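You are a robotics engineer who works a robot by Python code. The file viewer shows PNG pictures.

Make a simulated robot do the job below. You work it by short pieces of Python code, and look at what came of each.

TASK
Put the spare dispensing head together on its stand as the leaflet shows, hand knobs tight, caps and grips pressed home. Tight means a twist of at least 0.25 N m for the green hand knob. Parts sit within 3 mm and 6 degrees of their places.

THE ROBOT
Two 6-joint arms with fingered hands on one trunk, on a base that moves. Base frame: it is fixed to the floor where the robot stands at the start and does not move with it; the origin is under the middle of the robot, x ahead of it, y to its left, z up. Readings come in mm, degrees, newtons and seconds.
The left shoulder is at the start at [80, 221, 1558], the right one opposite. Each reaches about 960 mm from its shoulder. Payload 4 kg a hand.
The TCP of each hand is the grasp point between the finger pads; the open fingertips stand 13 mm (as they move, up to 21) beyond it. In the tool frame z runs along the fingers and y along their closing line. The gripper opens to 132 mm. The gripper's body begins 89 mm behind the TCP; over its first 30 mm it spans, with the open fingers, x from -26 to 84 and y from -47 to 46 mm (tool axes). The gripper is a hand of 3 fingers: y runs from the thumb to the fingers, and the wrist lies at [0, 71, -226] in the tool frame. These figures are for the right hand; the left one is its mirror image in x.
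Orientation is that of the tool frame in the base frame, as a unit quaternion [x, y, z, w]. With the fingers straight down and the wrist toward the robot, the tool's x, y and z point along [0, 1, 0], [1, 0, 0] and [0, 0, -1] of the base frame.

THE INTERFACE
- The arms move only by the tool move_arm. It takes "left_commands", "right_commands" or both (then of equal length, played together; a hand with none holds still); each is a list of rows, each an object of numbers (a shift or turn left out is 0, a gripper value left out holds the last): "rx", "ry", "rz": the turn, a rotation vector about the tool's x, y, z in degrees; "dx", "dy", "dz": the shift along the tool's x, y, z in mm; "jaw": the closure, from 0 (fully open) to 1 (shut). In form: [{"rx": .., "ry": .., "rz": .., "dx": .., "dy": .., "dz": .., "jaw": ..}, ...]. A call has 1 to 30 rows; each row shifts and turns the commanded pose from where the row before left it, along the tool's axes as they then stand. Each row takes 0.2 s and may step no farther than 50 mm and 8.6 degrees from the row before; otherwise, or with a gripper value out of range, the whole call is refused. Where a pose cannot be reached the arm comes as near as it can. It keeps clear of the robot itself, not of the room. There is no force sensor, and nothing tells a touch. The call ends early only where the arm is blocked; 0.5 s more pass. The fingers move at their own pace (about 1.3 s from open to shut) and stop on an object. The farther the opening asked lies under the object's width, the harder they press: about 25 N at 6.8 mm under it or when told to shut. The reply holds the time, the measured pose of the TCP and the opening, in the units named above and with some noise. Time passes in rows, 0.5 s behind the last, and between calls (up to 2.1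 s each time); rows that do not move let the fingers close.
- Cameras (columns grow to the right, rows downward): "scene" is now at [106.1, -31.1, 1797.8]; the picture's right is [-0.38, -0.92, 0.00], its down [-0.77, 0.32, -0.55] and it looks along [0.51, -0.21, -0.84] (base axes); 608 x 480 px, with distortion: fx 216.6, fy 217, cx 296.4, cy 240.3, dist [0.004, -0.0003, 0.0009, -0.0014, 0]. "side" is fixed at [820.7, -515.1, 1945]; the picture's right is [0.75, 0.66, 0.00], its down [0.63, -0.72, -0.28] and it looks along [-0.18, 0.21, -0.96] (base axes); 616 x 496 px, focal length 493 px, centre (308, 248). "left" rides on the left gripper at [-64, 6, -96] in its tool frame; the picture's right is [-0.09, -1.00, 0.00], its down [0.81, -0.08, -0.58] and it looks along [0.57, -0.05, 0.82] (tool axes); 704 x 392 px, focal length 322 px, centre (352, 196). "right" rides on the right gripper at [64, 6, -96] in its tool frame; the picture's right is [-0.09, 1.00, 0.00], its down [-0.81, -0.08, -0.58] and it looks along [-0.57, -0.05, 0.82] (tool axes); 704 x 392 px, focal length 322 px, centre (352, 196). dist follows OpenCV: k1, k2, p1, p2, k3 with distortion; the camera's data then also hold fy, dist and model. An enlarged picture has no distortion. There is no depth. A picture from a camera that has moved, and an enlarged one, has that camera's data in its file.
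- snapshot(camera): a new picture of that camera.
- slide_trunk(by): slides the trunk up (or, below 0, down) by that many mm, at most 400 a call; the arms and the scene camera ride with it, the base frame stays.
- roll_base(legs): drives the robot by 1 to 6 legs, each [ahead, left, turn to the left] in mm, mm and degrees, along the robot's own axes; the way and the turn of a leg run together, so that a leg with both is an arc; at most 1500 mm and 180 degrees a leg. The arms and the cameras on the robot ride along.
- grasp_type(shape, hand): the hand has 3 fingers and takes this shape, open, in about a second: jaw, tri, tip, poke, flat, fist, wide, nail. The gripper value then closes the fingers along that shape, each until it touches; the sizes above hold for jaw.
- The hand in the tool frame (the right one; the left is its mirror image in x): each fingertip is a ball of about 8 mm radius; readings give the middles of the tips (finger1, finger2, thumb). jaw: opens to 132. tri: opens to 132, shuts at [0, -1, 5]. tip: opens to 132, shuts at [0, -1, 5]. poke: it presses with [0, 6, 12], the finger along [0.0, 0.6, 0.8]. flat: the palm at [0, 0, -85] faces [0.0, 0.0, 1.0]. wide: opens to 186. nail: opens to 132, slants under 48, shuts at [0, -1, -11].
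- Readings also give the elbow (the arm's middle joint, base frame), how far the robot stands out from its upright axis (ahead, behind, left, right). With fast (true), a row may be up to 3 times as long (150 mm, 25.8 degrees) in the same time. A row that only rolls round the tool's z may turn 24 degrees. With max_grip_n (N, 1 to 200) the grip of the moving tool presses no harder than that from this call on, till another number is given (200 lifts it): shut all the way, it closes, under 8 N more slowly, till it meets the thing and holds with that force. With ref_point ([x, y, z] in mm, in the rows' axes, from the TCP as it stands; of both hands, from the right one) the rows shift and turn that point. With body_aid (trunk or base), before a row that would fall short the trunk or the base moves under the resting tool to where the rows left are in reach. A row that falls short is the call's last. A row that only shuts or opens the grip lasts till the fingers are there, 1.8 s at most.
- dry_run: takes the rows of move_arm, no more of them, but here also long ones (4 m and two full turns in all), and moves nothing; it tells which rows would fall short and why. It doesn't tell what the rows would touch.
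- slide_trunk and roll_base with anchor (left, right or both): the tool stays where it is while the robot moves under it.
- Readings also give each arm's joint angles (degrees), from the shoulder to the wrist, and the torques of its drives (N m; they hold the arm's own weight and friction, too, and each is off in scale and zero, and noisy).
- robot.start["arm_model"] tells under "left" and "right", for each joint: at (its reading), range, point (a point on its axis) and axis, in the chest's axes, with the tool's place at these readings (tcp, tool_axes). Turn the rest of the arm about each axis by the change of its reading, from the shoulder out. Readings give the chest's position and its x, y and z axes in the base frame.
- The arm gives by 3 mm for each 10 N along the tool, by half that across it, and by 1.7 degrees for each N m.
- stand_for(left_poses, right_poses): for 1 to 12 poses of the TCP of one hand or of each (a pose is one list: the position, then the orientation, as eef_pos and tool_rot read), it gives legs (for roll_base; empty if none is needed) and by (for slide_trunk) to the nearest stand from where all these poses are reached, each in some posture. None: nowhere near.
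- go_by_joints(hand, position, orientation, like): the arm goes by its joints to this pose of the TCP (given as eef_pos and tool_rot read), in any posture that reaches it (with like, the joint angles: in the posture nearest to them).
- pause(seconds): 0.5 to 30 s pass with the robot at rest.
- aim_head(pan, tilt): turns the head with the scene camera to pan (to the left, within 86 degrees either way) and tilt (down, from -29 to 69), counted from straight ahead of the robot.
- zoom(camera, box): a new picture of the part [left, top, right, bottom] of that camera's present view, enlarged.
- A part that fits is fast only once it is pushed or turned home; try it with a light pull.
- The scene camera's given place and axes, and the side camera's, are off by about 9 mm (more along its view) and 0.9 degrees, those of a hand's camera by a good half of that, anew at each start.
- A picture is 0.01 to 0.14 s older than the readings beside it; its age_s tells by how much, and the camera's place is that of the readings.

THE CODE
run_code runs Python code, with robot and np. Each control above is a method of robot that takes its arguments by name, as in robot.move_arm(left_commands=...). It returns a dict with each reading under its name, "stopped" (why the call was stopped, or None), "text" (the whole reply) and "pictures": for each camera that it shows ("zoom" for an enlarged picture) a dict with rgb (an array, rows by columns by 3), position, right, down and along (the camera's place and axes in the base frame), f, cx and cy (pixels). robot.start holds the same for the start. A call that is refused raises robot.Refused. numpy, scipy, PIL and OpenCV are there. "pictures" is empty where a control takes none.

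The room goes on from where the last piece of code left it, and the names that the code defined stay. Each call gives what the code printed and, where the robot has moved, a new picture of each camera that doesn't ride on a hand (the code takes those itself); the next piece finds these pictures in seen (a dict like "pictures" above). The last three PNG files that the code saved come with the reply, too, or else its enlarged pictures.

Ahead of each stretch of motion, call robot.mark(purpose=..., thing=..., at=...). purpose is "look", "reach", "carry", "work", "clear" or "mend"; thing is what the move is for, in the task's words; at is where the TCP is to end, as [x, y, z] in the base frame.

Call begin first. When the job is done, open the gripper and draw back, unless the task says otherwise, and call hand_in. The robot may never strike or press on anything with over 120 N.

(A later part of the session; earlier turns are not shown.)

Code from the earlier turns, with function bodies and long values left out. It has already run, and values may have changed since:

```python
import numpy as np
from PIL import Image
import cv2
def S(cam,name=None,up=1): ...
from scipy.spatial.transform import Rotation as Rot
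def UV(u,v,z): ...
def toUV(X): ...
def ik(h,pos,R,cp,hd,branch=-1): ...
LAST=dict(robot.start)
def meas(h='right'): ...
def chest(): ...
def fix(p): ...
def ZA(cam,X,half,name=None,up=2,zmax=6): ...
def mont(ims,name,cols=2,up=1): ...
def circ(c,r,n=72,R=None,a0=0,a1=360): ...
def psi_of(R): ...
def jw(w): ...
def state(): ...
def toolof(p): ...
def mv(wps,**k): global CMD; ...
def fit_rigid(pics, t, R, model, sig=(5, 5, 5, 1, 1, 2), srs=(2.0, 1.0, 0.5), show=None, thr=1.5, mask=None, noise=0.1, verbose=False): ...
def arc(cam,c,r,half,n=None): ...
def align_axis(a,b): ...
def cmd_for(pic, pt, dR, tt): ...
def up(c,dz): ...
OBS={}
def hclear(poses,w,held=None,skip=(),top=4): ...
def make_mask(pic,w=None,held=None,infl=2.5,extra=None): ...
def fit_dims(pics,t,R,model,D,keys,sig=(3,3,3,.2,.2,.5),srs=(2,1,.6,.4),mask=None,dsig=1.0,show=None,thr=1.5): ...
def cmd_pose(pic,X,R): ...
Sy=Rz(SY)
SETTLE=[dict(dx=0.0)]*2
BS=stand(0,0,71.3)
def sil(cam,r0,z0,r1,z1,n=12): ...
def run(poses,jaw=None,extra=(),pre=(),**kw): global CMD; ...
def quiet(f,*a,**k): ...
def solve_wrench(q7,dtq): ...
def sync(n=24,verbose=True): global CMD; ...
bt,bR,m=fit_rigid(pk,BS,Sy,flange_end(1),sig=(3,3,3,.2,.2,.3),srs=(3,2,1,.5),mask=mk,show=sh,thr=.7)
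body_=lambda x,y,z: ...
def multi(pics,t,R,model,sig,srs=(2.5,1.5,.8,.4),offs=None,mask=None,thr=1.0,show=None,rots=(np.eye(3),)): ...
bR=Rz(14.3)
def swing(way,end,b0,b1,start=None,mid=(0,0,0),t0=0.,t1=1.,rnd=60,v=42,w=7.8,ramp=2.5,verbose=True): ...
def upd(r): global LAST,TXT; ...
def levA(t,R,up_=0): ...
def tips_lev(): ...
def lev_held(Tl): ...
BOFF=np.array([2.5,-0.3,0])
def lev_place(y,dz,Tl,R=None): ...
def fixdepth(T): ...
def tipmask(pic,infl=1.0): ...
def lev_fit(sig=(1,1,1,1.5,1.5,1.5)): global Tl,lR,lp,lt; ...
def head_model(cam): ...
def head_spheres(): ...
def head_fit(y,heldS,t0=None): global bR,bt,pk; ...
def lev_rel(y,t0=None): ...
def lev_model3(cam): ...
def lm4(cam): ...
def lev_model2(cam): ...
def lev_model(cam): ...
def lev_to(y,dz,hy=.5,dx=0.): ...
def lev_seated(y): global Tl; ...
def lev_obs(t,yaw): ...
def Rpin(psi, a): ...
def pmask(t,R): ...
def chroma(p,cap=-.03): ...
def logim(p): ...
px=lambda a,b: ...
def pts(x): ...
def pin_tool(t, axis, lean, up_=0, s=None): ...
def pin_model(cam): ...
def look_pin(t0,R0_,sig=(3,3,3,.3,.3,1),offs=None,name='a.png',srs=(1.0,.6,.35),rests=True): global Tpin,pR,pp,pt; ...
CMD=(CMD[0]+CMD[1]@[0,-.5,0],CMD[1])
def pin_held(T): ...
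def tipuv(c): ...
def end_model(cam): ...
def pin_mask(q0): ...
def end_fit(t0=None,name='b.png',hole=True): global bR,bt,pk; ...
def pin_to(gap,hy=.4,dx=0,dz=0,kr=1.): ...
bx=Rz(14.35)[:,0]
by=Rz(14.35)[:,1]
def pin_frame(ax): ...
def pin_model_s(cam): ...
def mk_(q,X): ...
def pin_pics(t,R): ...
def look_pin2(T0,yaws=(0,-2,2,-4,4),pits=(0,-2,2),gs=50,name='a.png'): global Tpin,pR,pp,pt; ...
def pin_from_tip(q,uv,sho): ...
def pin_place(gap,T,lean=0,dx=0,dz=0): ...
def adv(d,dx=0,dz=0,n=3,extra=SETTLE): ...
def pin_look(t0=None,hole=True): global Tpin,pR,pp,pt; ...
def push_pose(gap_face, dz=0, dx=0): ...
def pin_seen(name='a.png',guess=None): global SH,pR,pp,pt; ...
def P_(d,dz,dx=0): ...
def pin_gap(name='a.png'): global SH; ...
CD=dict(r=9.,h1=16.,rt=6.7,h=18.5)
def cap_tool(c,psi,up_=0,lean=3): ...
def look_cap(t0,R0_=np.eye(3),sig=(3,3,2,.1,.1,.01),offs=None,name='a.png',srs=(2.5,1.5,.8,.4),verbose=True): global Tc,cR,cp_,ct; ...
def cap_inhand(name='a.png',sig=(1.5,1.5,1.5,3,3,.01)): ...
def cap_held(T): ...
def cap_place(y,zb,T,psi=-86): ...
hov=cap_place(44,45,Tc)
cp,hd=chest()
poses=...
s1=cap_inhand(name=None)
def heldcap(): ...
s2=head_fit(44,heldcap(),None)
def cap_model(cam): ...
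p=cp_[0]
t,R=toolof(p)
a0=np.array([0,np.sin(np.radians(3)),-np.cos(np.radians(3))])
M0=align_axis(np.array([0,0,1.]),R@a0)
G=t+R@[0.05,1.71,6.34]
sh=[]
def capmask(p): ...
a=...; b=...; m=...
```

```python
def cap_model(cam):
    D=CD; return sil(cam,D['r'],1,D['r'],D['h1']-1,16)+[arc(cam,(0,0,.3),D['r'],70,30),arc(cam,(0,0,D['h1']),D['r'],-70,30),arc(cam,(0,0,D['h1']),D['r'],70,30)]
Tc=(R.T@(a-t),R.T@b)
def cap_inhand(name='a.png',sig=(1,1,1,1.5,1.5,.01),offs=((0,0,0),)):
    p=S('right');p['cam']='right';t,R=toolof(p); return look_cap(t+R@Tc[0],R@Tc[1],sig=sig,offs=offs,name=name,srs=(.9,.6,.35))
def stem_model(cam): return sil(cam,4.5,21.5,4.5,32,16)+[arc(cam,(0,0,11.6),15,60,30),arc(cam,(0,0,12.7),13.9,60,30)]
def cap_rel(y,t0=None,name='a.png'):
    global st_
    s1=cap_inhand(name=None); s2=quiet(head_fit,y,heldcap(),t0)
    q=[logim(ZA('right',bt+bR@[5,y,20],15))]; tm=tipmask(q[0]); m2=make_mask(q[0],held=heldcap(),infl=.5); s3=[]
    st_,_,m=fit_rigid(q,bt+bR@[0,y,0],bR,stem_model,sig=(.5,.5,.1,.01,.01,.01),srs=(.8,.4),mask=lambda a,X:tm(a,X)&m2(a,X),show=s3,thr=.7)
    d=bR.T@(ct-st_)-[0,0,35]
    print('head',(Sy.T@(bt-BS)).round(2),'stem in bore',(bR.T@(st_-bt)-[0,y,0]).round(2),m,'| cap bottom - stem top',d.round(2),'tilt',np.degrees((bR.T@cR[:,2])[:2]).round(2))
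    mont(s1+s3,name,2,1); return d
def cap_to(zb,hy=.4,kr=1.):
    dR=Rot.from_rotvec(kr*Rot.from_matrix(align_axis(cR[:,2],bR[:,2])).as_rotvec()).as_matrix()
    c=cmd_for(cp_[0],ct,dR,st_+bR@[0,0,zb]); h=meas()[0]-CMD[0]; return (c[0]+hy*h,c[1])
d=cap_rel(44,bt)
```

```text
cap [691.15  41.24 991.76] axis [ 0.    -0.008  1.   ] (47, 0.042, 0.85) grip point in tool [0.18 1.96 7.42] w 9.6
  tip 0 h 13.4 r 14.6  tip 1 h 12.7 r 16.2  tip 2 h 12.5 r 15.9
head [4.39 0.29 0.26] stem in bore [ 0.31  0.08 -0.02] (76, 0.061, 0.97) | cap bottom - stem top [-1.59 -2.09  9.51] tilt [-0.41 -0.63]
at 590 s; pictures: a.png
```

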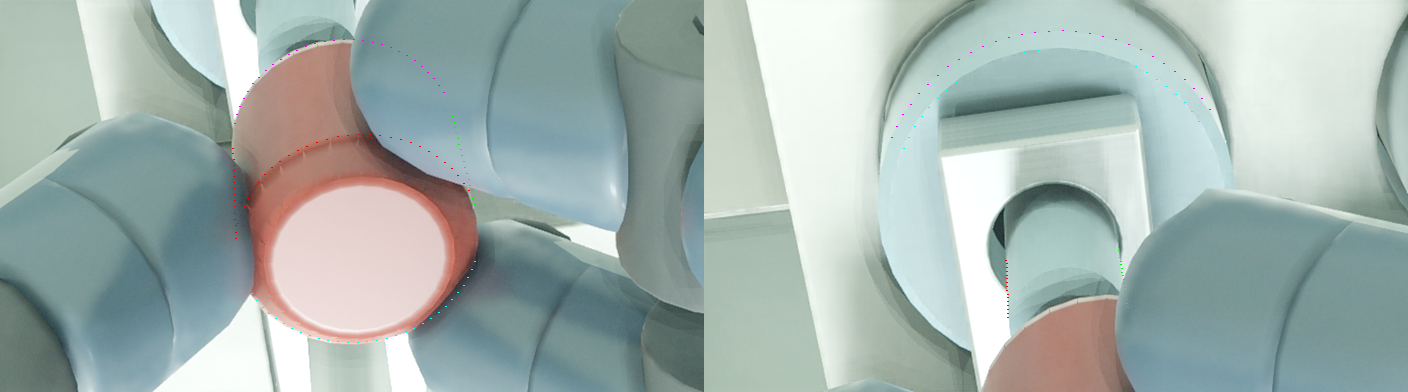

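```python
c=cap_to(37.3,kr=.7); print((c[0]-CMD[0]).round(2))
mv([c],n=3,extra=SETTLE)
d=cap_rel(44,bt)
```

```text
[ 1.24  2.11 -6.8 ]
rows 5 {'D': 673, 'm': 38, 'b': 61, 'w': 82, 'dq': 2, 'q6': -77}
t 590.7 tcp [ 690.6   45.8 1001.7] uv [ 688.1  -74.6 1001.7] psi -85.83 zaxis [ 0.0074 -0.0595 -0.9982] w 9.6 tips [[11.8, 10.9, 4.5], [-11.5, 13.4, 5.4], [-0.2, -13.8, 4.0]] 
 q [4.0, 41.4, 0.0, 55.6, 30.8, -76.9, 122.0] tq [0.34, 27.73, -0.12, 10.13, 0.19, 0.35, -0.04] chest z 1485.0
 off [ 0.3 -0.5 -0.6] [ 0.23 -0.13  0.14]
cap [691.61  45.71 981.33] axis [0.005 0.006 1.   ] (46, 0.059, 0.85) grip point in tool [-1.04  1.68  9.41] w 9.6
  tip 0 h 15.5 r 15.6  tip 1 h 14.7 r 15.5  tip 2 h 14.5 r 15.8
head [ 4.72  1.18 -0.57] stem in bore [ 0.35  0.11 -0.01] (59, 0.059, 0.95) | cap bottom - stem top [-0.28  1.16  0.04] tilt [ 0.07 -0.09]
at 591 s; pictures: scene, side, a.png
```

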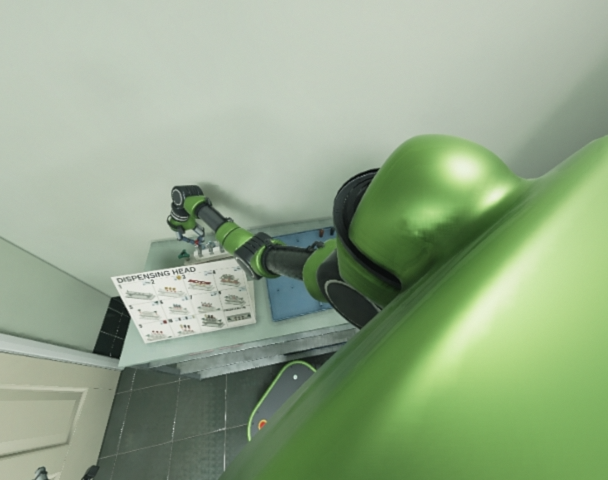

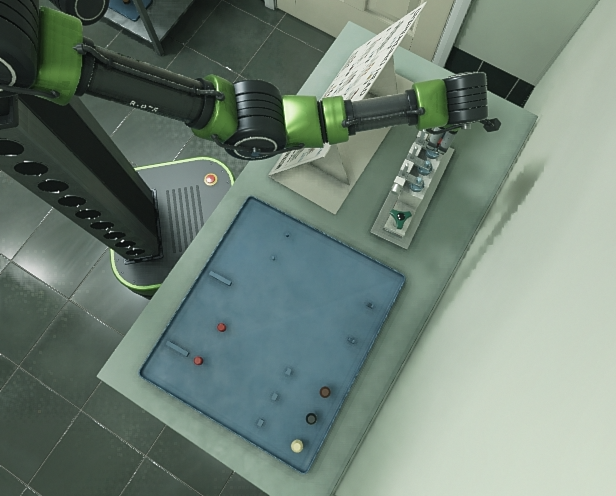

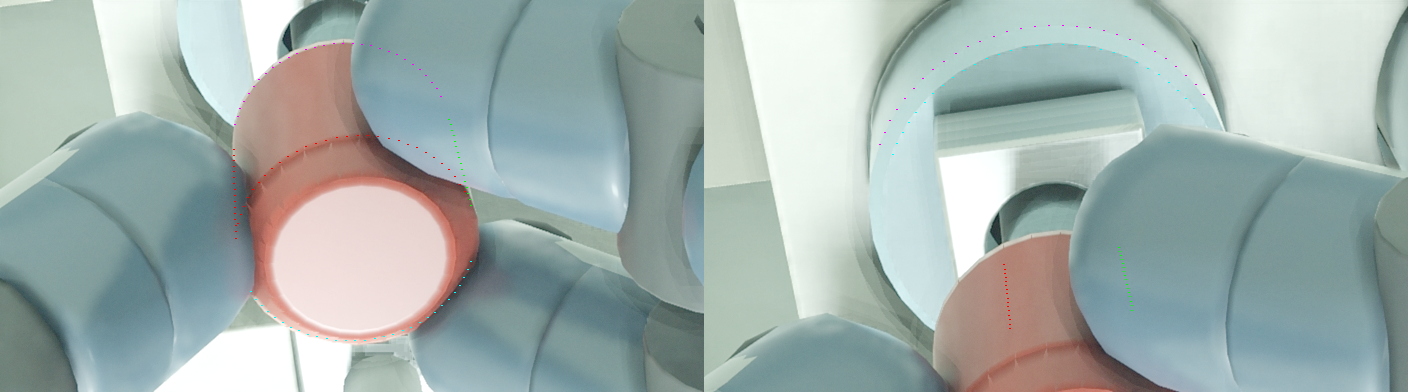

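```python
def cap_inhand(name='a.png',sig=(1,1,1,1.5,1.5,.01),offs=((0,0,0),),x0=0.1):
    global Tc,ct
    p=S('right');p['cam']='right';t,R=toolof(p); sh=quiet(look_cap,t+R@Tc[0],R@Tc[1],sig=sig,offs=offs,name=name,srs=(.9,.6,.35))
    t,R=toolof(cp_[0]); G=Tc[0]+Tc[1][:,2]*10; cam=R.T@(fix(cp_[0])['position']-t); d=G-cam; sft=d*(x0-G[0])/d[0]
    Tc=(Tc[0]+sft,Tc[1]); ct=t+R@Tc[0]
    print('cap grip point',(G+sft).round(2),'(depth fix %.1f)'%np.linalg.norm(sft),'axis',cR[:,2].round(3),'w',LAST['right_width'],end='')
    for k,tp in enumerate(LAST['right_fingertips']):
        d=np.array(tp)-Tc[0]; s=d@Tc[1][:,2]; e=d-s*Tc[1][:,2]; print('  tip',k,'h',s.round(1),'r',np.linalg.norm(e).round(1),end='')
    print(); return sh
d=cap_rel(44,bt)
```

```text
cap grip point [0.1  1.64 7.49] (depth fix 2.7) axis [-0.002  0.012  1.   ] w 9.6  tip 0 h 13.4 r 14.8  tip 1 h 12.7 r 16.4  tip 2 h 12.7 r 15.6
head [ 4.72  1.18 -0.57] stem in bore [ 0.36  0.11 -0.01] (60, 0.062, 0.95) | cap bottom - stem top [0.91 1.23 1.95] tilt [-0.21  0.39]
at 591 s; pictures: a.png
```

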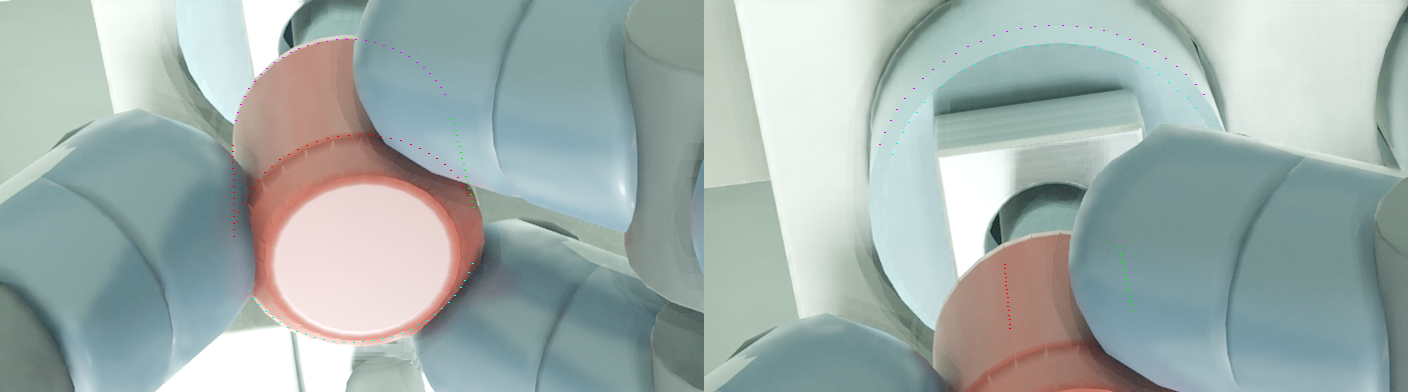

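```python
c0=CMD
run([(c0[0]+bx*-.4+by*-.8+[0,0,z],c0[1]) for z in(-.3,-2.3,-4.8,-7)],extra=SETTLE)
d=cap_rel(44,bt)
```

```text
rows 6 {'D': 675, 'm': 38, 'b': 59, 'w': 83, 'dq': 0, 'q6': -77}
t 592.1 tcp [691.1  46.  995.2] uv [688.6 -74.5 995.2] psi -85.83 zaxis [ 0.0074 -0.0595 -0.9982] w 9.6 tips [[11.8, 10.9, 4.5], [-11.5, 13.4, 5.4], [-0.2, -13.8, 4.0]] 
 q [4.0, 41.2, 0.0, 54.7, 30.9, -76.0, 121.5] tq [-0.02, 27.35, -0.11, 10.46, 0.18, 0.28, 0.02] chest z 1485.0
 off [ 1.   0.6 -0.1] [ 0.23 -0.13  0.14]
cap grip point [0.1  2.   7.48] (depth fix 1.1) axis [-0.009  0.019  1.   ] w 9.6  tip 0 h 13.2 r 14.6  tip 1 h 12.6 r 16.2  tip 2 h 12.8 r 15.9
head [ 4.63 -1.3  -0.46] stem in bore [ 0.39  0.41 -0.02] (54, 0.052, 0.98) | cap bottom - stem top [ 0.05  0.16 -5.24] tilt [-0.41  0.82]
at 592 s; pictures: scene, side, a.png
```

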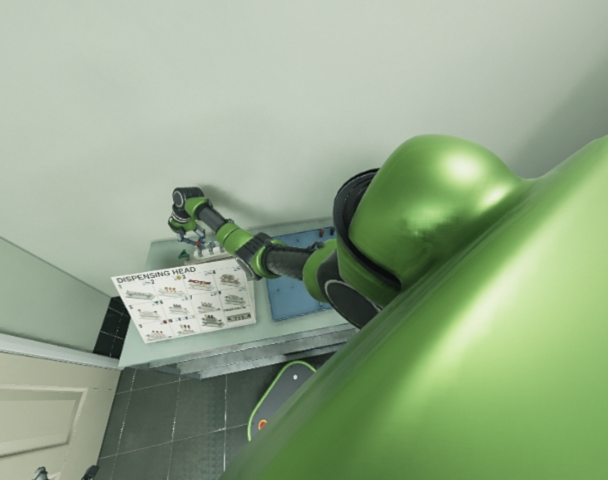

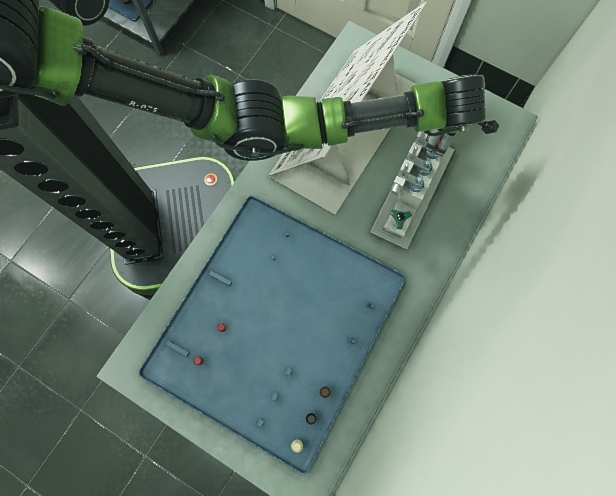

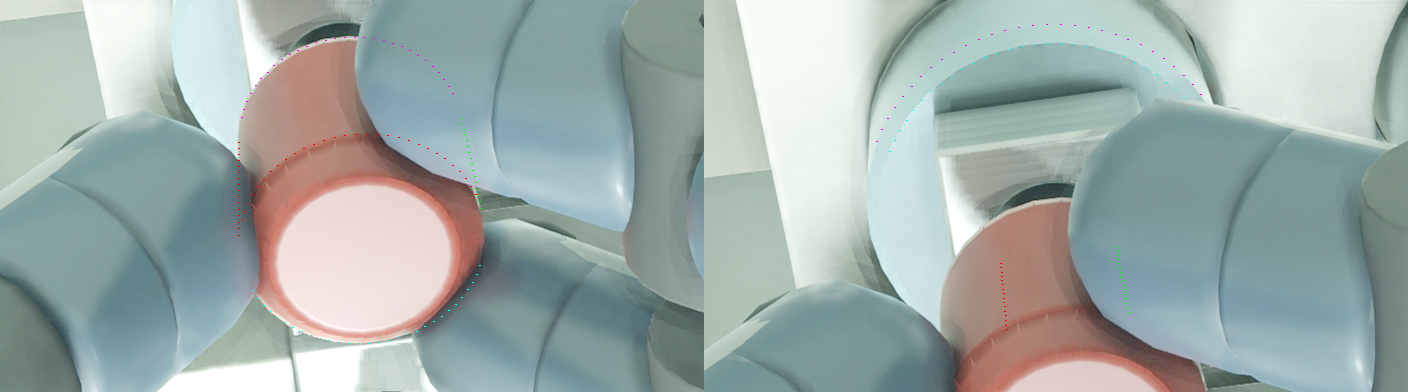

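```python
tqA=np.array(LAST['right_joint torques'])
mv([up(CMD,-6)],n=3,extra=SETTLE)
d=cap_rel(44,bt); print(solve_wrench(LAST['right_joint angles'],np.array(LAST['right_joint torques'])-tqA)[0])
```

```text
rows 5 {'D': 677, 'm': 40, 'b': 57, 'w': 83, 'dq': 1, 'q6': -75}
t 593.2 tcp [691.1  46.3 988.8] uv [688.7 -74.2 988.8] psi -85.83 zaxis [ 0.0074 -0.0595 -0.9982] w 9.6 tips [[11.8, 10.9, 4.5], [-11.5, 13.4, 5.4], [-0.2, -13.8, 4.0]] 
 q [4.0, 41.2, 0.0, 53.6, 31.1, -75.1, 120.9] tq [0.35, 28.41, -0.12, 9.9, 0.2, 0.33, -0.03] chest z 1485.0
 off [ 1.   0.9 -0.5] [ 0.23 -0.13  0.14]
cap grip point [0.1  1.81 7.65] (depth fix 0.3) axis [-0.016  0.021  1.   ] w 9.6  tip 0 h 13.3 r 14.8  tip 1 h 12.9 r 16.3  tip 2 h 13.1 r 15.7
head [4.66 0.28 0.29] stem in bore [ 0.44  0.39 -0.01] (45, 0.056, 0.98) | cap bottom - stem top [  0.4    0.28 -11.44] tilt [-0.88  1.08]
[ 0.37 -0.12  0.22  0.01 -0.02 -0.03]
at 593 s; pictures: scene, side, a.png
```

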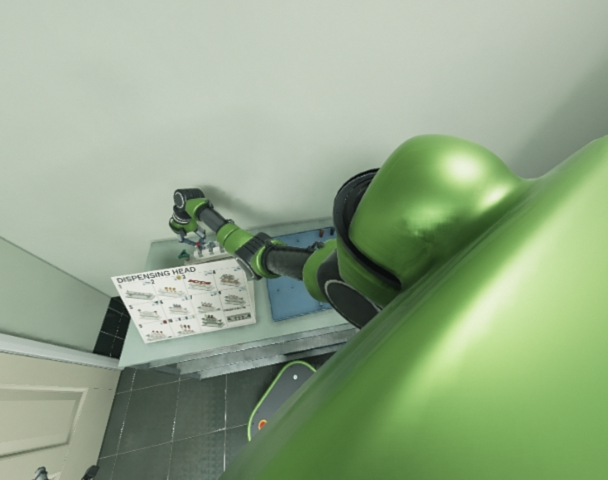

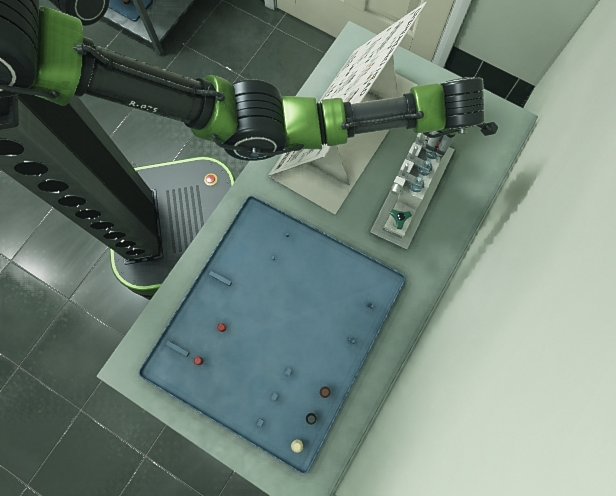

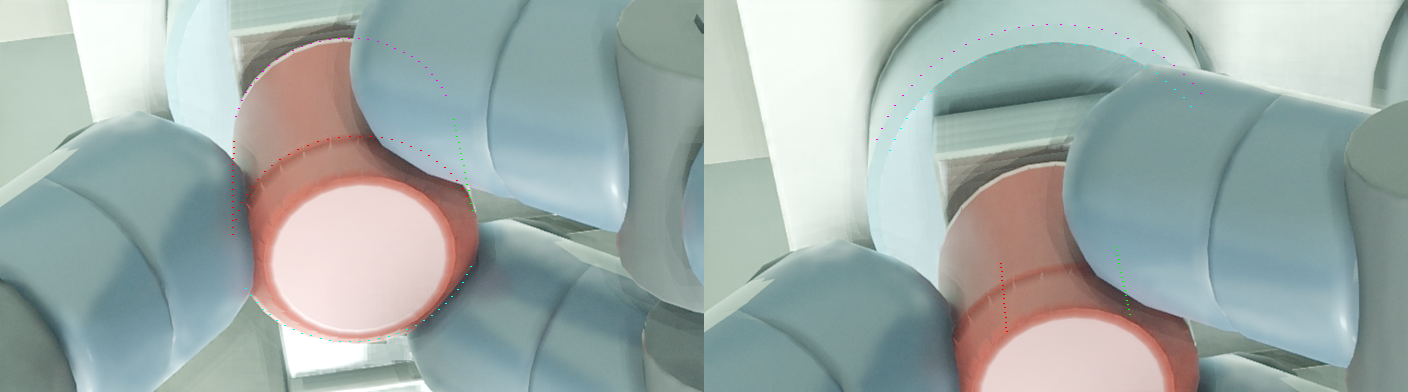

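```python
upd(robot.move_arm(right_commands=[dict(jaw=jw(20))])); state()
def cap_on(y,z0s=(20,22,24),name='a.png'):
    global ct,cR,cp_
    quiet(head_fit,y,np.array([[*(toolof(S_r())[1].T@(bt+bR@[0,y,z]-toolof(S_r())[0])),9.6] for z in(24,30,36)]),bt)
    t0=bt+bR@[0.3,y+.2,0]; cp_=[logim(ZA('right',t0+[0,0,29],15))]; sh=[]
    ct,cR,m=multi(cp_,t0,bR,cap_model,(.3,.6,3,1,1,.01),srs=(1.2,.7,.35),offs=[(0,0,z) for z in z0s],mask=tipmask(cp_[0]),thr=.7,show=sh)
    e=bR.T@(ct-bt)-[0,y,0]; print('head',(Sy.T@(bt-BS)).round(2),'cap bottom',e.round(2),'tilt',np.degrees((bR.T@cR[:,2])[:2]).round(2),m)
    t,R=toolof(cp_[0]); print(' tips over the cap top',[(bR.T@(t+R@np.array(x)-ct)-[0,0,CD['h']]).round(1).tolist() for x in LAST['right_fingertips']])
    mont(sh+[ZA('side',t0+[0,0,29],20)['rgb'][50:442]],name,2,1); return e
def S_r():
    p=S('right'); p['cam']='right'; return p
CD['h']=18.7
e0=cap_on(44)
```

```text
t 594.5 tcp [691.1  46.2 988.8] uv [688.6 -74.3 988.8] psi -85.83 zaxis [ 0.0074 -0.0595 -0.9982] w 19.3 tips [[12.0, 17.4, 5.1], [-12.2, 17.9, 6.1], [-0.2, -18.0, 3.6]] 
 q [4.1, 41.2, 0.0, 53.7, 31.0, -75.1, 120.9] tq [0.18, 27.92, -0.19, 10.16, 0.19, 0.29, 0.01] chest z 1485.0
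head [4.63 0.24 0.32] cap bottom [ 0.73  0.43 20.99] tilt [0.04 0.04] (108, 0.045, 0.9)
 tips over the cap top [[11.8, -15.1, -2.8], [-12.5, -15.6, -3.7], [-0.2, 20.4, -3.3]]
at 595 s; pictures: scene, side, a.png
```

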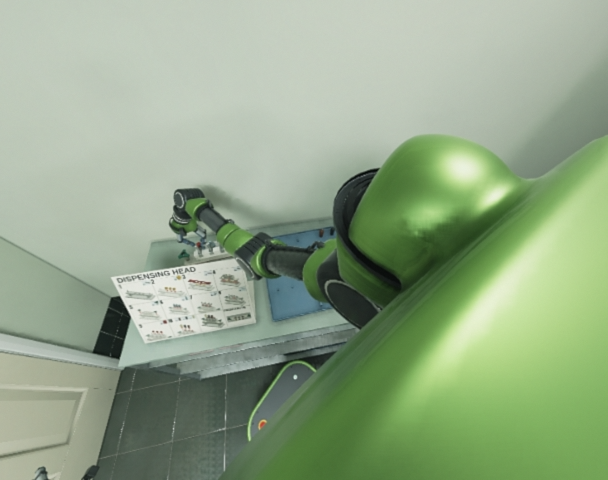

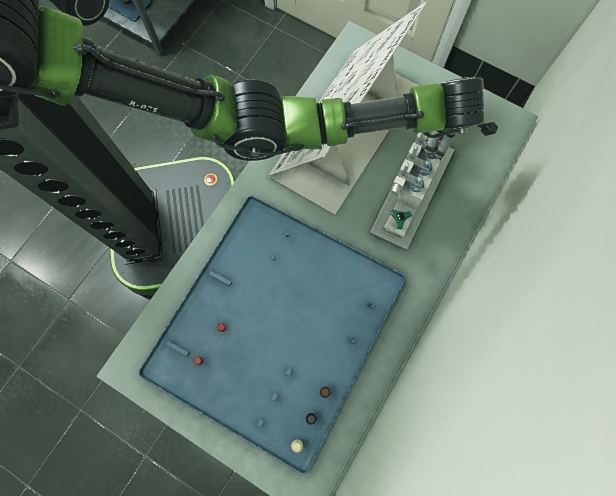

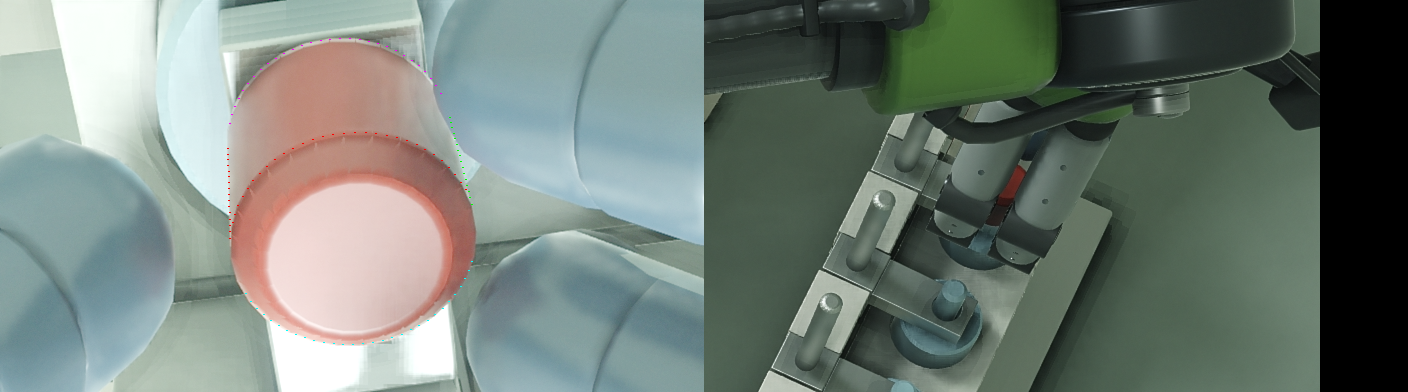

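```python
robot.mark(purpose='work',thing='first red cap',at=[float(x) for x in CMD[0]+[0,0,3]-by*14])
THW=np.array([0,-12.3,3.6])   # thumb at an 8 mm opening
t,R=toolof(cp_[0]); top=ct+cR[:,2]*CD['h']
c=cmd_pose(cp_[0],top+[0,0,8+3.5]-R@THW,R); c=(c[0]+.5*(meas()[0]-CMD[0]),c[1]); dd=c[0]-CMD[0]; print(dd.round(1))
c0=CMD
run([(c0[0]+dd*[a,a,b],c0[1]) for a,b in((0,.25),(0,.65),(.15,.95),(.5,1.03),(.85,1.02),(1,1))],jaw=[jw(20)]*3+[jw(8)]*3,extra=SETTLE)
sync(40)
e0=cap_on(44,z0s=(20.5,))
```

```text
[  4.3 -13.7  14.3]
rows 8 {'D': 676, 'm': 37, 'b': 57, 'w': 81, 'dq': 1, 'q6': -78}
t 596.2 tcp [ 695.5   32.4 1004.3] uv [ 690.6  -88.6 1004.3] psi -85.83 zaxis [ 0.0074 -0.0595 -0.9982] w 7.8 tips [[12.4, 12.4, 4.5], [-12.1, 12.8, 5.0], [0.0, -13.0, 3.3]] 
 q [5.2, 39.8, 0.0, 58.8, 31.0, -78.9, 121.8] tq [0.45, 27.23, -0.16, 10.11, 0.13, 0.25, -0.01] chest z 1485.0
 off [1.1 0.7 0.7] [ 0.23 -0.13  0.14]
sync n 40 rms 0.99 drift [ 0.03 -0.07 -0.19] [-0.03 -0.    0.01] meas-cmd [ 1.08  0.8   0.86  0.26 -0.13  0.13]
head [4.9  0.73 1.14] cap bottom [ 0.25  0.52 19.82] tilt [-0.76  0.02] (93, 0.06, 0.96)
 tips over the cap top [[13.7, -24.2, 14.3], [-10.9, -24.5, 13.8], [1.4, 1.3, 14.0]]
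at 596 s; pictures: scene, side, a.png
```

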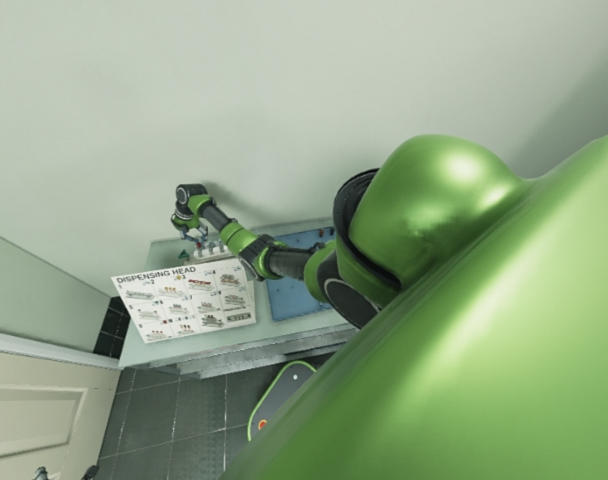

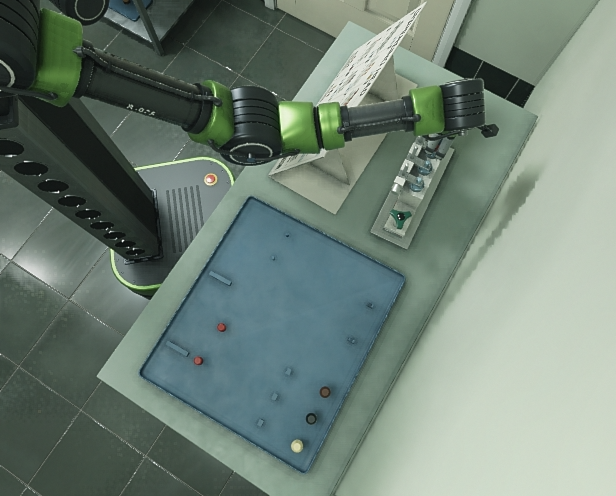

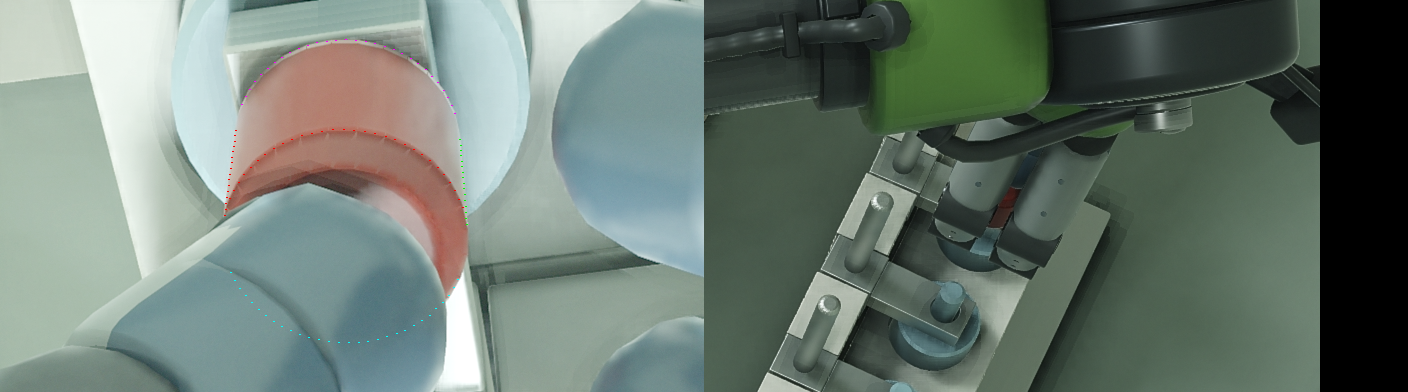

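```python
def cap_z(y,xy=(0.45,0.45),name=None):
    quiet(head_fit,y,np.array([[*(toolof(S_r())[1].T@(bt+bR@[0,y,z]-toolof(S_r())[0])),9.6] for z in(24,30,36)]),bt)
    t0=bt+bR@[xy[0],y+xy[1],20.3]; q=[logim(ZA('right',t0+[0,0,6],12))]; sh=[]; tm=tipmask(q[0])
    mdl=lambda cam:cap_model(cam)[:3]
    a,b,m=fit_rigid(q,t0,bR,mdl,(.02,.6,3,.01,.01,.01),srs=(1.2,.7,.35),mask=tm,thr=.7,show=sh)
    m2=make_mask(q[0],held=np.array([[*(toolof(q[0])[1].T@(a+[0,0,z]-toolof(q[0])[0])),9.5] for z in(1,8)]),infl=0)
    a2,b2,mm=fit_rigid(q,bt+bR@[0,y,0],bR,lambda cam:stem_model(cam)[2:],(.02,.6,3,.01,.01,.01),srs=(1.2,.7,.35),mask=lambda u,X:tm(u,X)&m2(u,X),thr=.7,show=sh)
    print('cap z',(bR.T@(a-bt)-[0,y,0]).round(2),m,'piston',(bR.T@(a2-bt)-[0,y,0]).round(2),'cap-piston',round((bR.T@(a-a2))[2],2),'head',(Sy.T@(bt-BS)).round(2))
    return sh
def force(): return solve_wrench(LAST['right_joint angles'],np.array(LAST['right_joint torques'])-tqA)[0][:3]
tqA=np.array(LAST['right_joint torques'])
shA=cap_z(44)
c0=CMD
run([(c0[0]+bx*-.9+by*-1.+[0,0,z],c0[1]) for z in(-2,-5,-8,-11,-13)],extra=SETTLE)
print('force',force()); shB=cap_z(44); mont([shA[0],shB[0]],'a.png',2,1)
```

```text
cap z [ 0.45  0.47 20.43] (60, 0.032, 0.92) piston [-0.14 -0.51  1.9 ] cap-piston 18.53 head [4.9  0.72 1.15]
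rows 7 {'D': 669, 'm': 37, 'b': 52, 'w': 82, 'dq': 0, 'q6': -78}
t 598.2 tcp [ 694.2   31.8 1001. ] uv [ 689.2  -89.  1001. ] psi -85.84 zaxis [ 0.0081 -0.0494 -0.9987] w 7.9 tips [[12.4, 12.4, 4.5], [-12.1, 12.8, 5.0], [0.0, -10.7, 3.4]] 
 q [5.4, 39.7, 0.0, 57.9, 31.6, -77.7, 121.0] tq [1.7, 13.58, -0.08, 0.48, -0.75, -0.11, -0.12] chest z 1485.4
 off [ 0.4  1.4 10.6] [ 0.85 -0.17  0.13]
force [ 1.24 -1.95 23.81]
cap z [ 0.29 -0.22 18.4 ] (60, 0.072, 0.8) piston [-0.04 -0.18 -4.38] cap-piston 22.77 head [4.23 1.49 0.79]
at 598 s; pictures: scene, side, a.png
```

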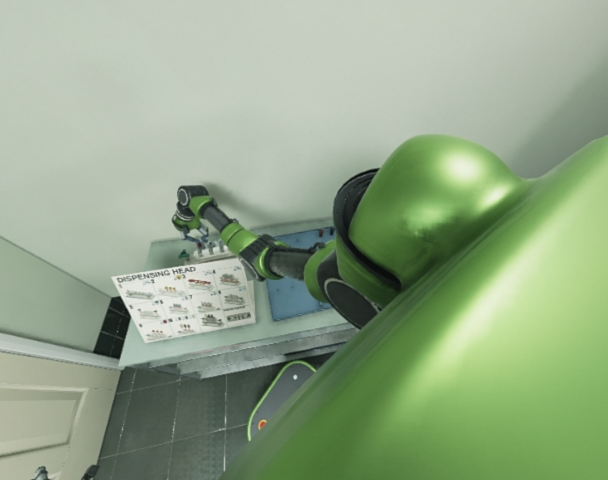

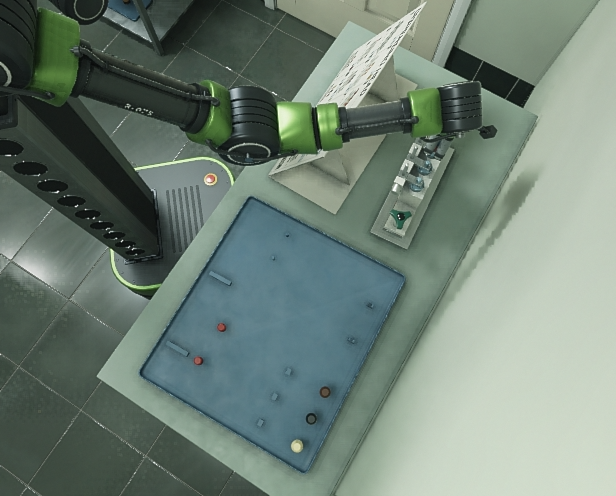

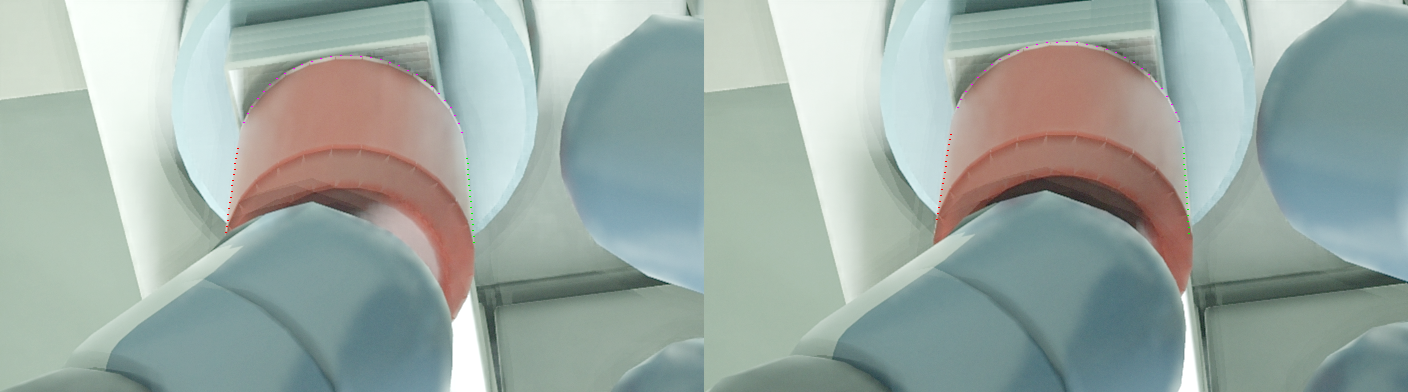

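```python
sync(40)
c0=CMD
run([up(c0,z) for z in(4,9,13,15)],extra=SETTLE)
print('force',force()); shC=cap_z(44); mont([shA[0],shC[0]],'a.png',2,1)
```

```text
sync n 40 rms 0.98 drift [-0.17 -0.07 -0.19] [ 0.05 -0.11  0.02] meas-cmd [ 0.58  1.46 10.75  0.8  -0.07  0.11]
rows 6 {'D': 671, 'm': 37, 'b': 56, 'w': 82, 'dq': 1, 'q6': -78}
t 599.8 tcp [ 694.2   29.9 1004.4] uv [ 688.9  -90.9 1004.4] psi -85.83 zaxis [ 0.0059 -0.0637 -0.998 ] w 10.8 tips [[12.4, 12.4, 4.5], [-12.1, 12.8, 5.0], [-0.2, -15.9, 5.6]] 
 q [5.3, 39.5, 0.0, 59.4, 30.9, -79.4, 122.0] tq [0.12, 26.97, -0.1, 10.48, 0.16, 0.3, 0.02] chest z 1485.1
 off [ 0.6 -0.4 -0.8] [-0.02  0.06  0.11]
force [-0.07 -0.26 -0.25]
cap z [ 0.35  0.08 20.84] (61, 0.02, 0.98) piston [ 0.06  0.21 -1.35] cap-piston 22.19 head [3.95 2.06 0.09]
at 600 s; pictures: scene, side, a.png
```

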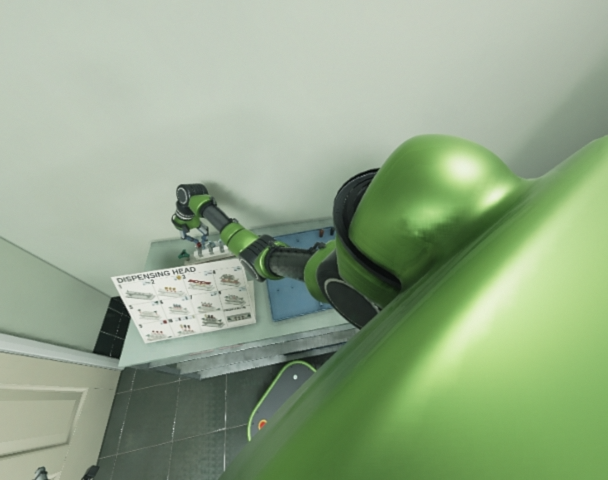

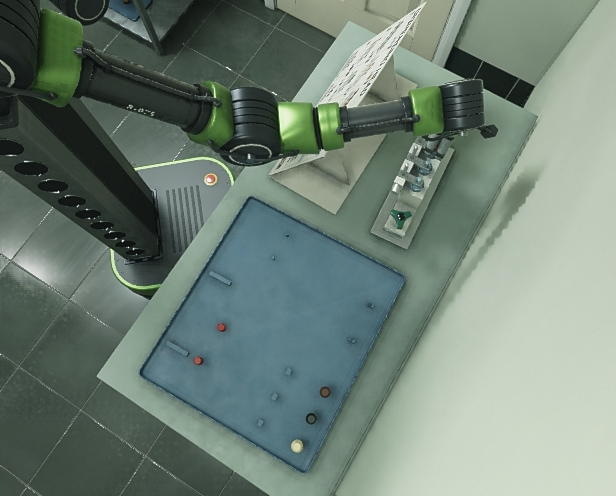

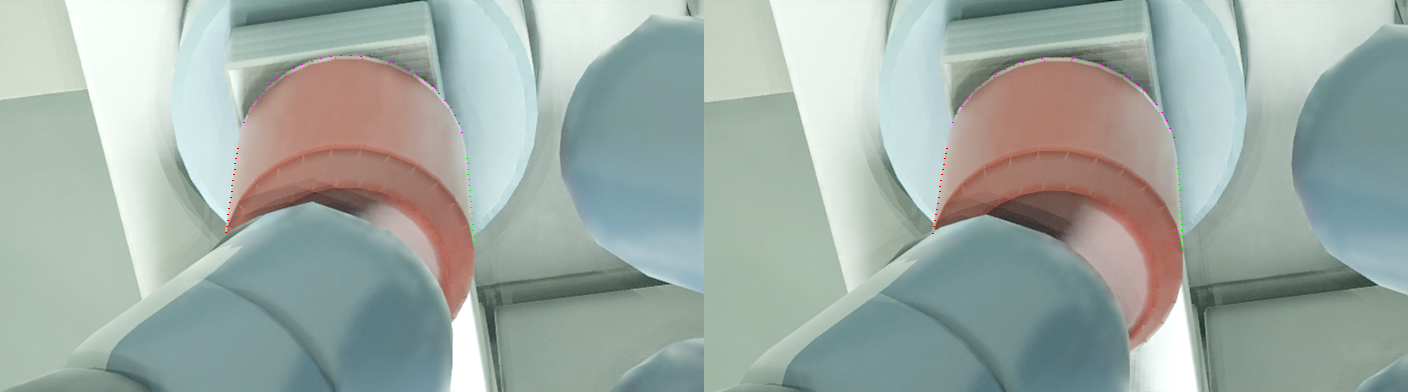

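```python
e0=cap_on(44,z0s=(20.5,),name=None)
t,R=toolof(cp_[0]); G=bt+bR@[0.4,44.2,20.6+10.5]
c=cmd_pose(cp_[0],G-R@np.array([0.1,1.9,4.6]),R); c=(c[0]+.5*(meas()[0]-CMD[0]),c[1]); dd=c[0]-CMD[0]; print(dd.round(1))
c0=CMD
run([(c0[0]+dd*[a,a,0]+[0,0,z],c0[1]) for a,z in((.2,1.5),(.6,1.5),(.95,0),(1,dd[2]*.35),(1,dd[2]*.75),(1,dd[2]))],jaw=[jw(22)]*6,extra=[dict(dx=0.),dict(jaw=jw(5))],max_grip_n=6)
shA=cap_z(44); e0=cap_on(44,z0s=(20.5,))
```

```text
head [3.95 2.05 0.09] cap bottom [ 0.42  0.06 20.93] tilt [-0.51  0.  ] (93, 0.028, 0.97)
 tips over the cap top [[12.4, -25.9, 13.1], [-12.1, -26.2, 12.7], [-0.0, 2.3, 10.4]]
Traceback (most recent call last):
  File "code291", line 2, in <module>
    e0=cap_on(44,z0s=(20.5,),name=None)
  File "code287", line 10, in cap_on
    mont(sh+[ZA('side',t0+[0,0,29],20)['rgb'][50:442]],name,2,1); return e
    ~~~~^^^^^^^^^^^^^^^^^^^^^^^^^^^^^^^^^^^^^^^^^^^^^^^^^^^^^^^^
  File "code21", line 30, in mont
    im.save(name)
    ~~~~~~~^^^^^^
ValueError: unknown file extension:
at 600 s; pictures: 5631_zoom.png, 5633_zoom.png, 5635_zoom.png
```

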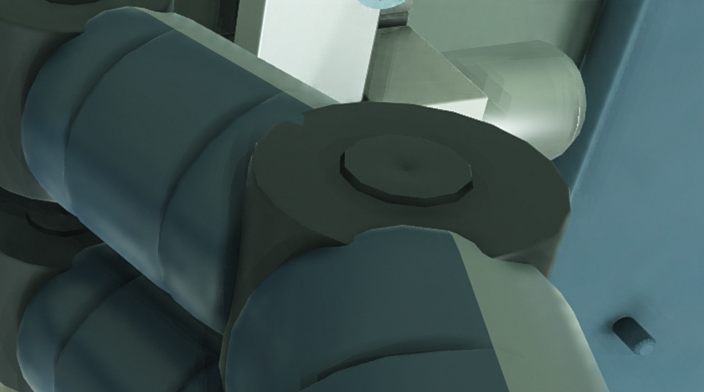

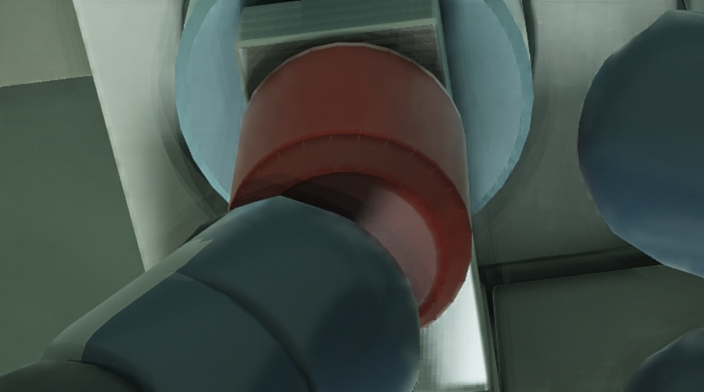

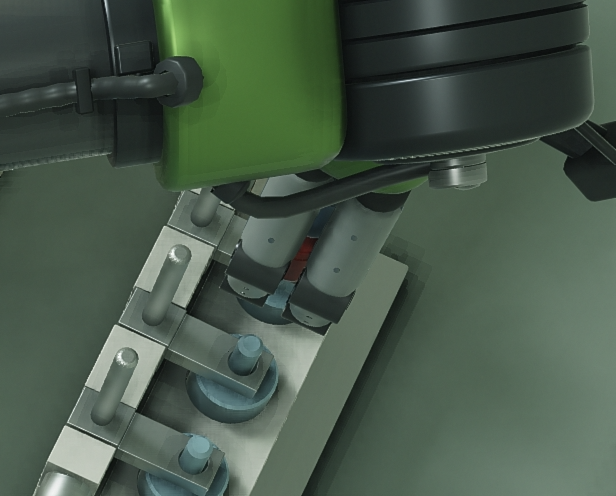

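```python
t,R=toolof(cp_[0]); G=bt+bR@[0.4,44.2,20.6+10.5]
c=cmd_pose(cp_[0],G-R@np.array([0.1,1.9,4.6]),R); c=(c[0]+.5*(meas()[0]-CMD[0]),c[1]); dd=c[0]-CMD[0]; print(dd.round(1))
c0=CMD
run([(c0[0]+dd*[a,a,0]+[0,0,z],c0[1]) for a,z in((.2,2.5),(.6,2.5),(.95,0),(1,dd[2]*.35),(1,dd[2]*.75),(1,dd[2]))],jaw=[jw(22)]*6,extra=[dict(dx=0.),dict(jaw=jw(5))],max_grip_n=6)
shA=cap_z(44); e0=cap_on(44,z0s=(20.5,))
```

```text
[ -3.8  14.7 -21.4]
rows 8 {'D': 679, 'm': 36, 'b': 55, 'w': 82, 'dq': 2, 'q6': -79}
t 602.9 tcp [690.8  44.9 982.1] uv [688.1 -75.5 982.1] psi -85.83 zaxis [ 0.0059 -0.0637 -0.998 ] w 12.0 tips [[11.7, 13.1, 3.8], [-11.9, 12.5, 5.2], [-0.2, -12.3, 3.4]] 
 q [4.0, 41.3, 0.0, 52.7, 31.1, -74.4, 120.5] tq [0.21, 28.63, -0.02, 10.62, 0.23, 0.33, 0.0] chest z 1485.1
 off [ 1.  -0.1 -1.7] [-0.02  0.06  0.11]
cap z [ 0.31 -0.11 20.08] (20, 0.017, 1.0) piston [ 0.02  0.05 -2.  ] cap-piston 22.08 head [4.44 0.81 0.23]
head [4.44 0.81 0.23] cap bottom [ 1.2  -0.11 22.01] tilt [ 0.1  -0.52] (67, 0.054, 0.91)
 tips over the cap top [[10.2, -10.3, -8.6], [-13.4, -9.6, -10.0], [-1.5, 15.1, -9.7]]
at 603 s; pictures: scene, side, a.png
```

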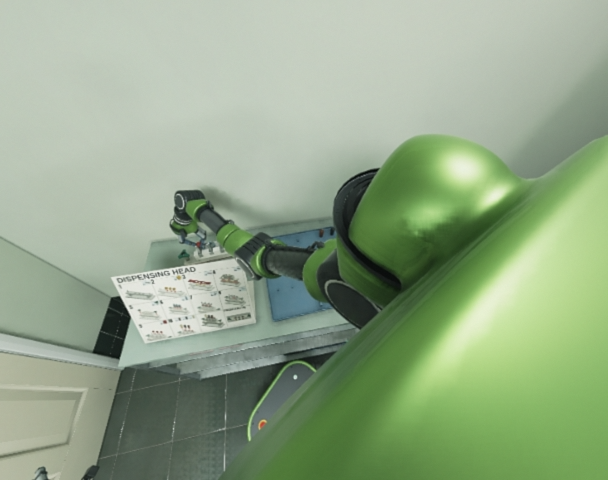

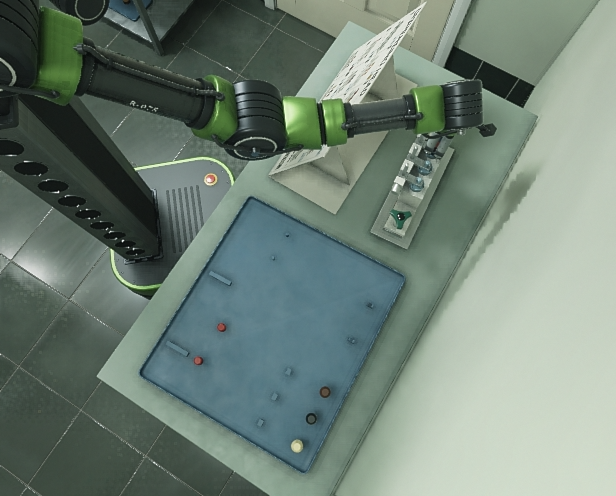

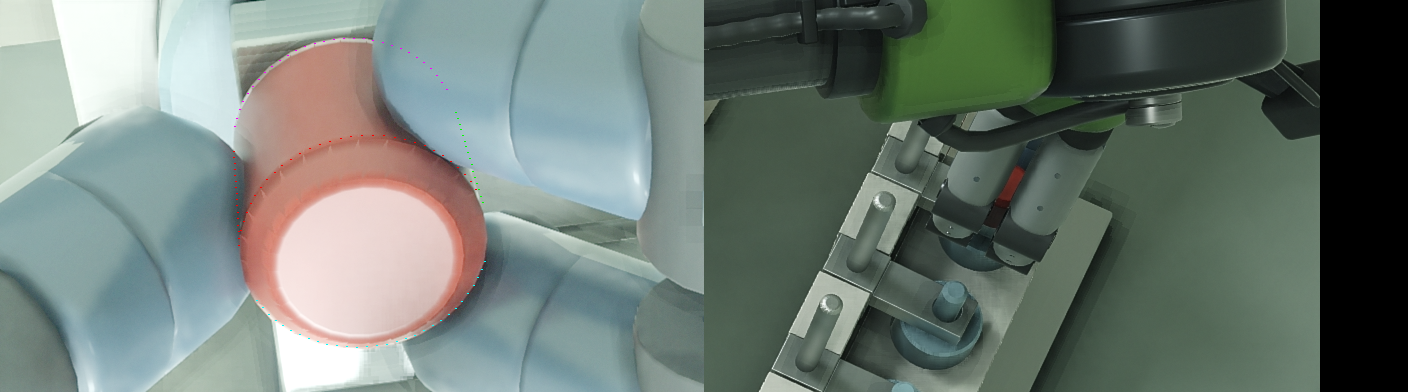

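```python
tqA=np.array(LAST['right_joint torques'])
X0=bt+bR@[5,44,18]; pa=ZA('right',X0,20)
mv([up(CMD,4)],n=3,extra=SETTLE); print('force',force())
pb=ZA('right',X0,20); shB=cap_z(44)
mont([logim(pa),logim(pb)],'a.png',1,1.8)
```

```text
rows 5 {'D': 679, 'm': 40, 'b': 55, 'w': 83, 'dq': 0, 'q6': -75}
t 604.0 tcp [689.8  45.3 985.6] uv [687.2 -74.9 985.6] psi -85.82 zaxis [ 0.0041 -0.0659 -0.9978] w 11.9 tips [[11.7, 13.1, 3.8], [-11.9, 13.9, 5.0], [-0.2, -12.3, 3.4]] 
 q [4.0, 41.2, 0.0, 53.2, 31.0, -74.9, 120.8] tq [1.04, 32.28, -0.17, 12.31, 0.23, 0.56, -0.12] chest z 1485.1
 off [ 0.   0.3 -2.2] [-0.15  0.16  0.1 ]
force [ 1.03  0.81 -4.61]
cap z [ 0.28 -0.18 23.02] (20, 0.045, 0.95) piston [-0.02 -0.08  0.3 ] cap-piston 22.72 head [3.94 2.18 0.03]
at 604 s; pictures: scene, side, a.png
```

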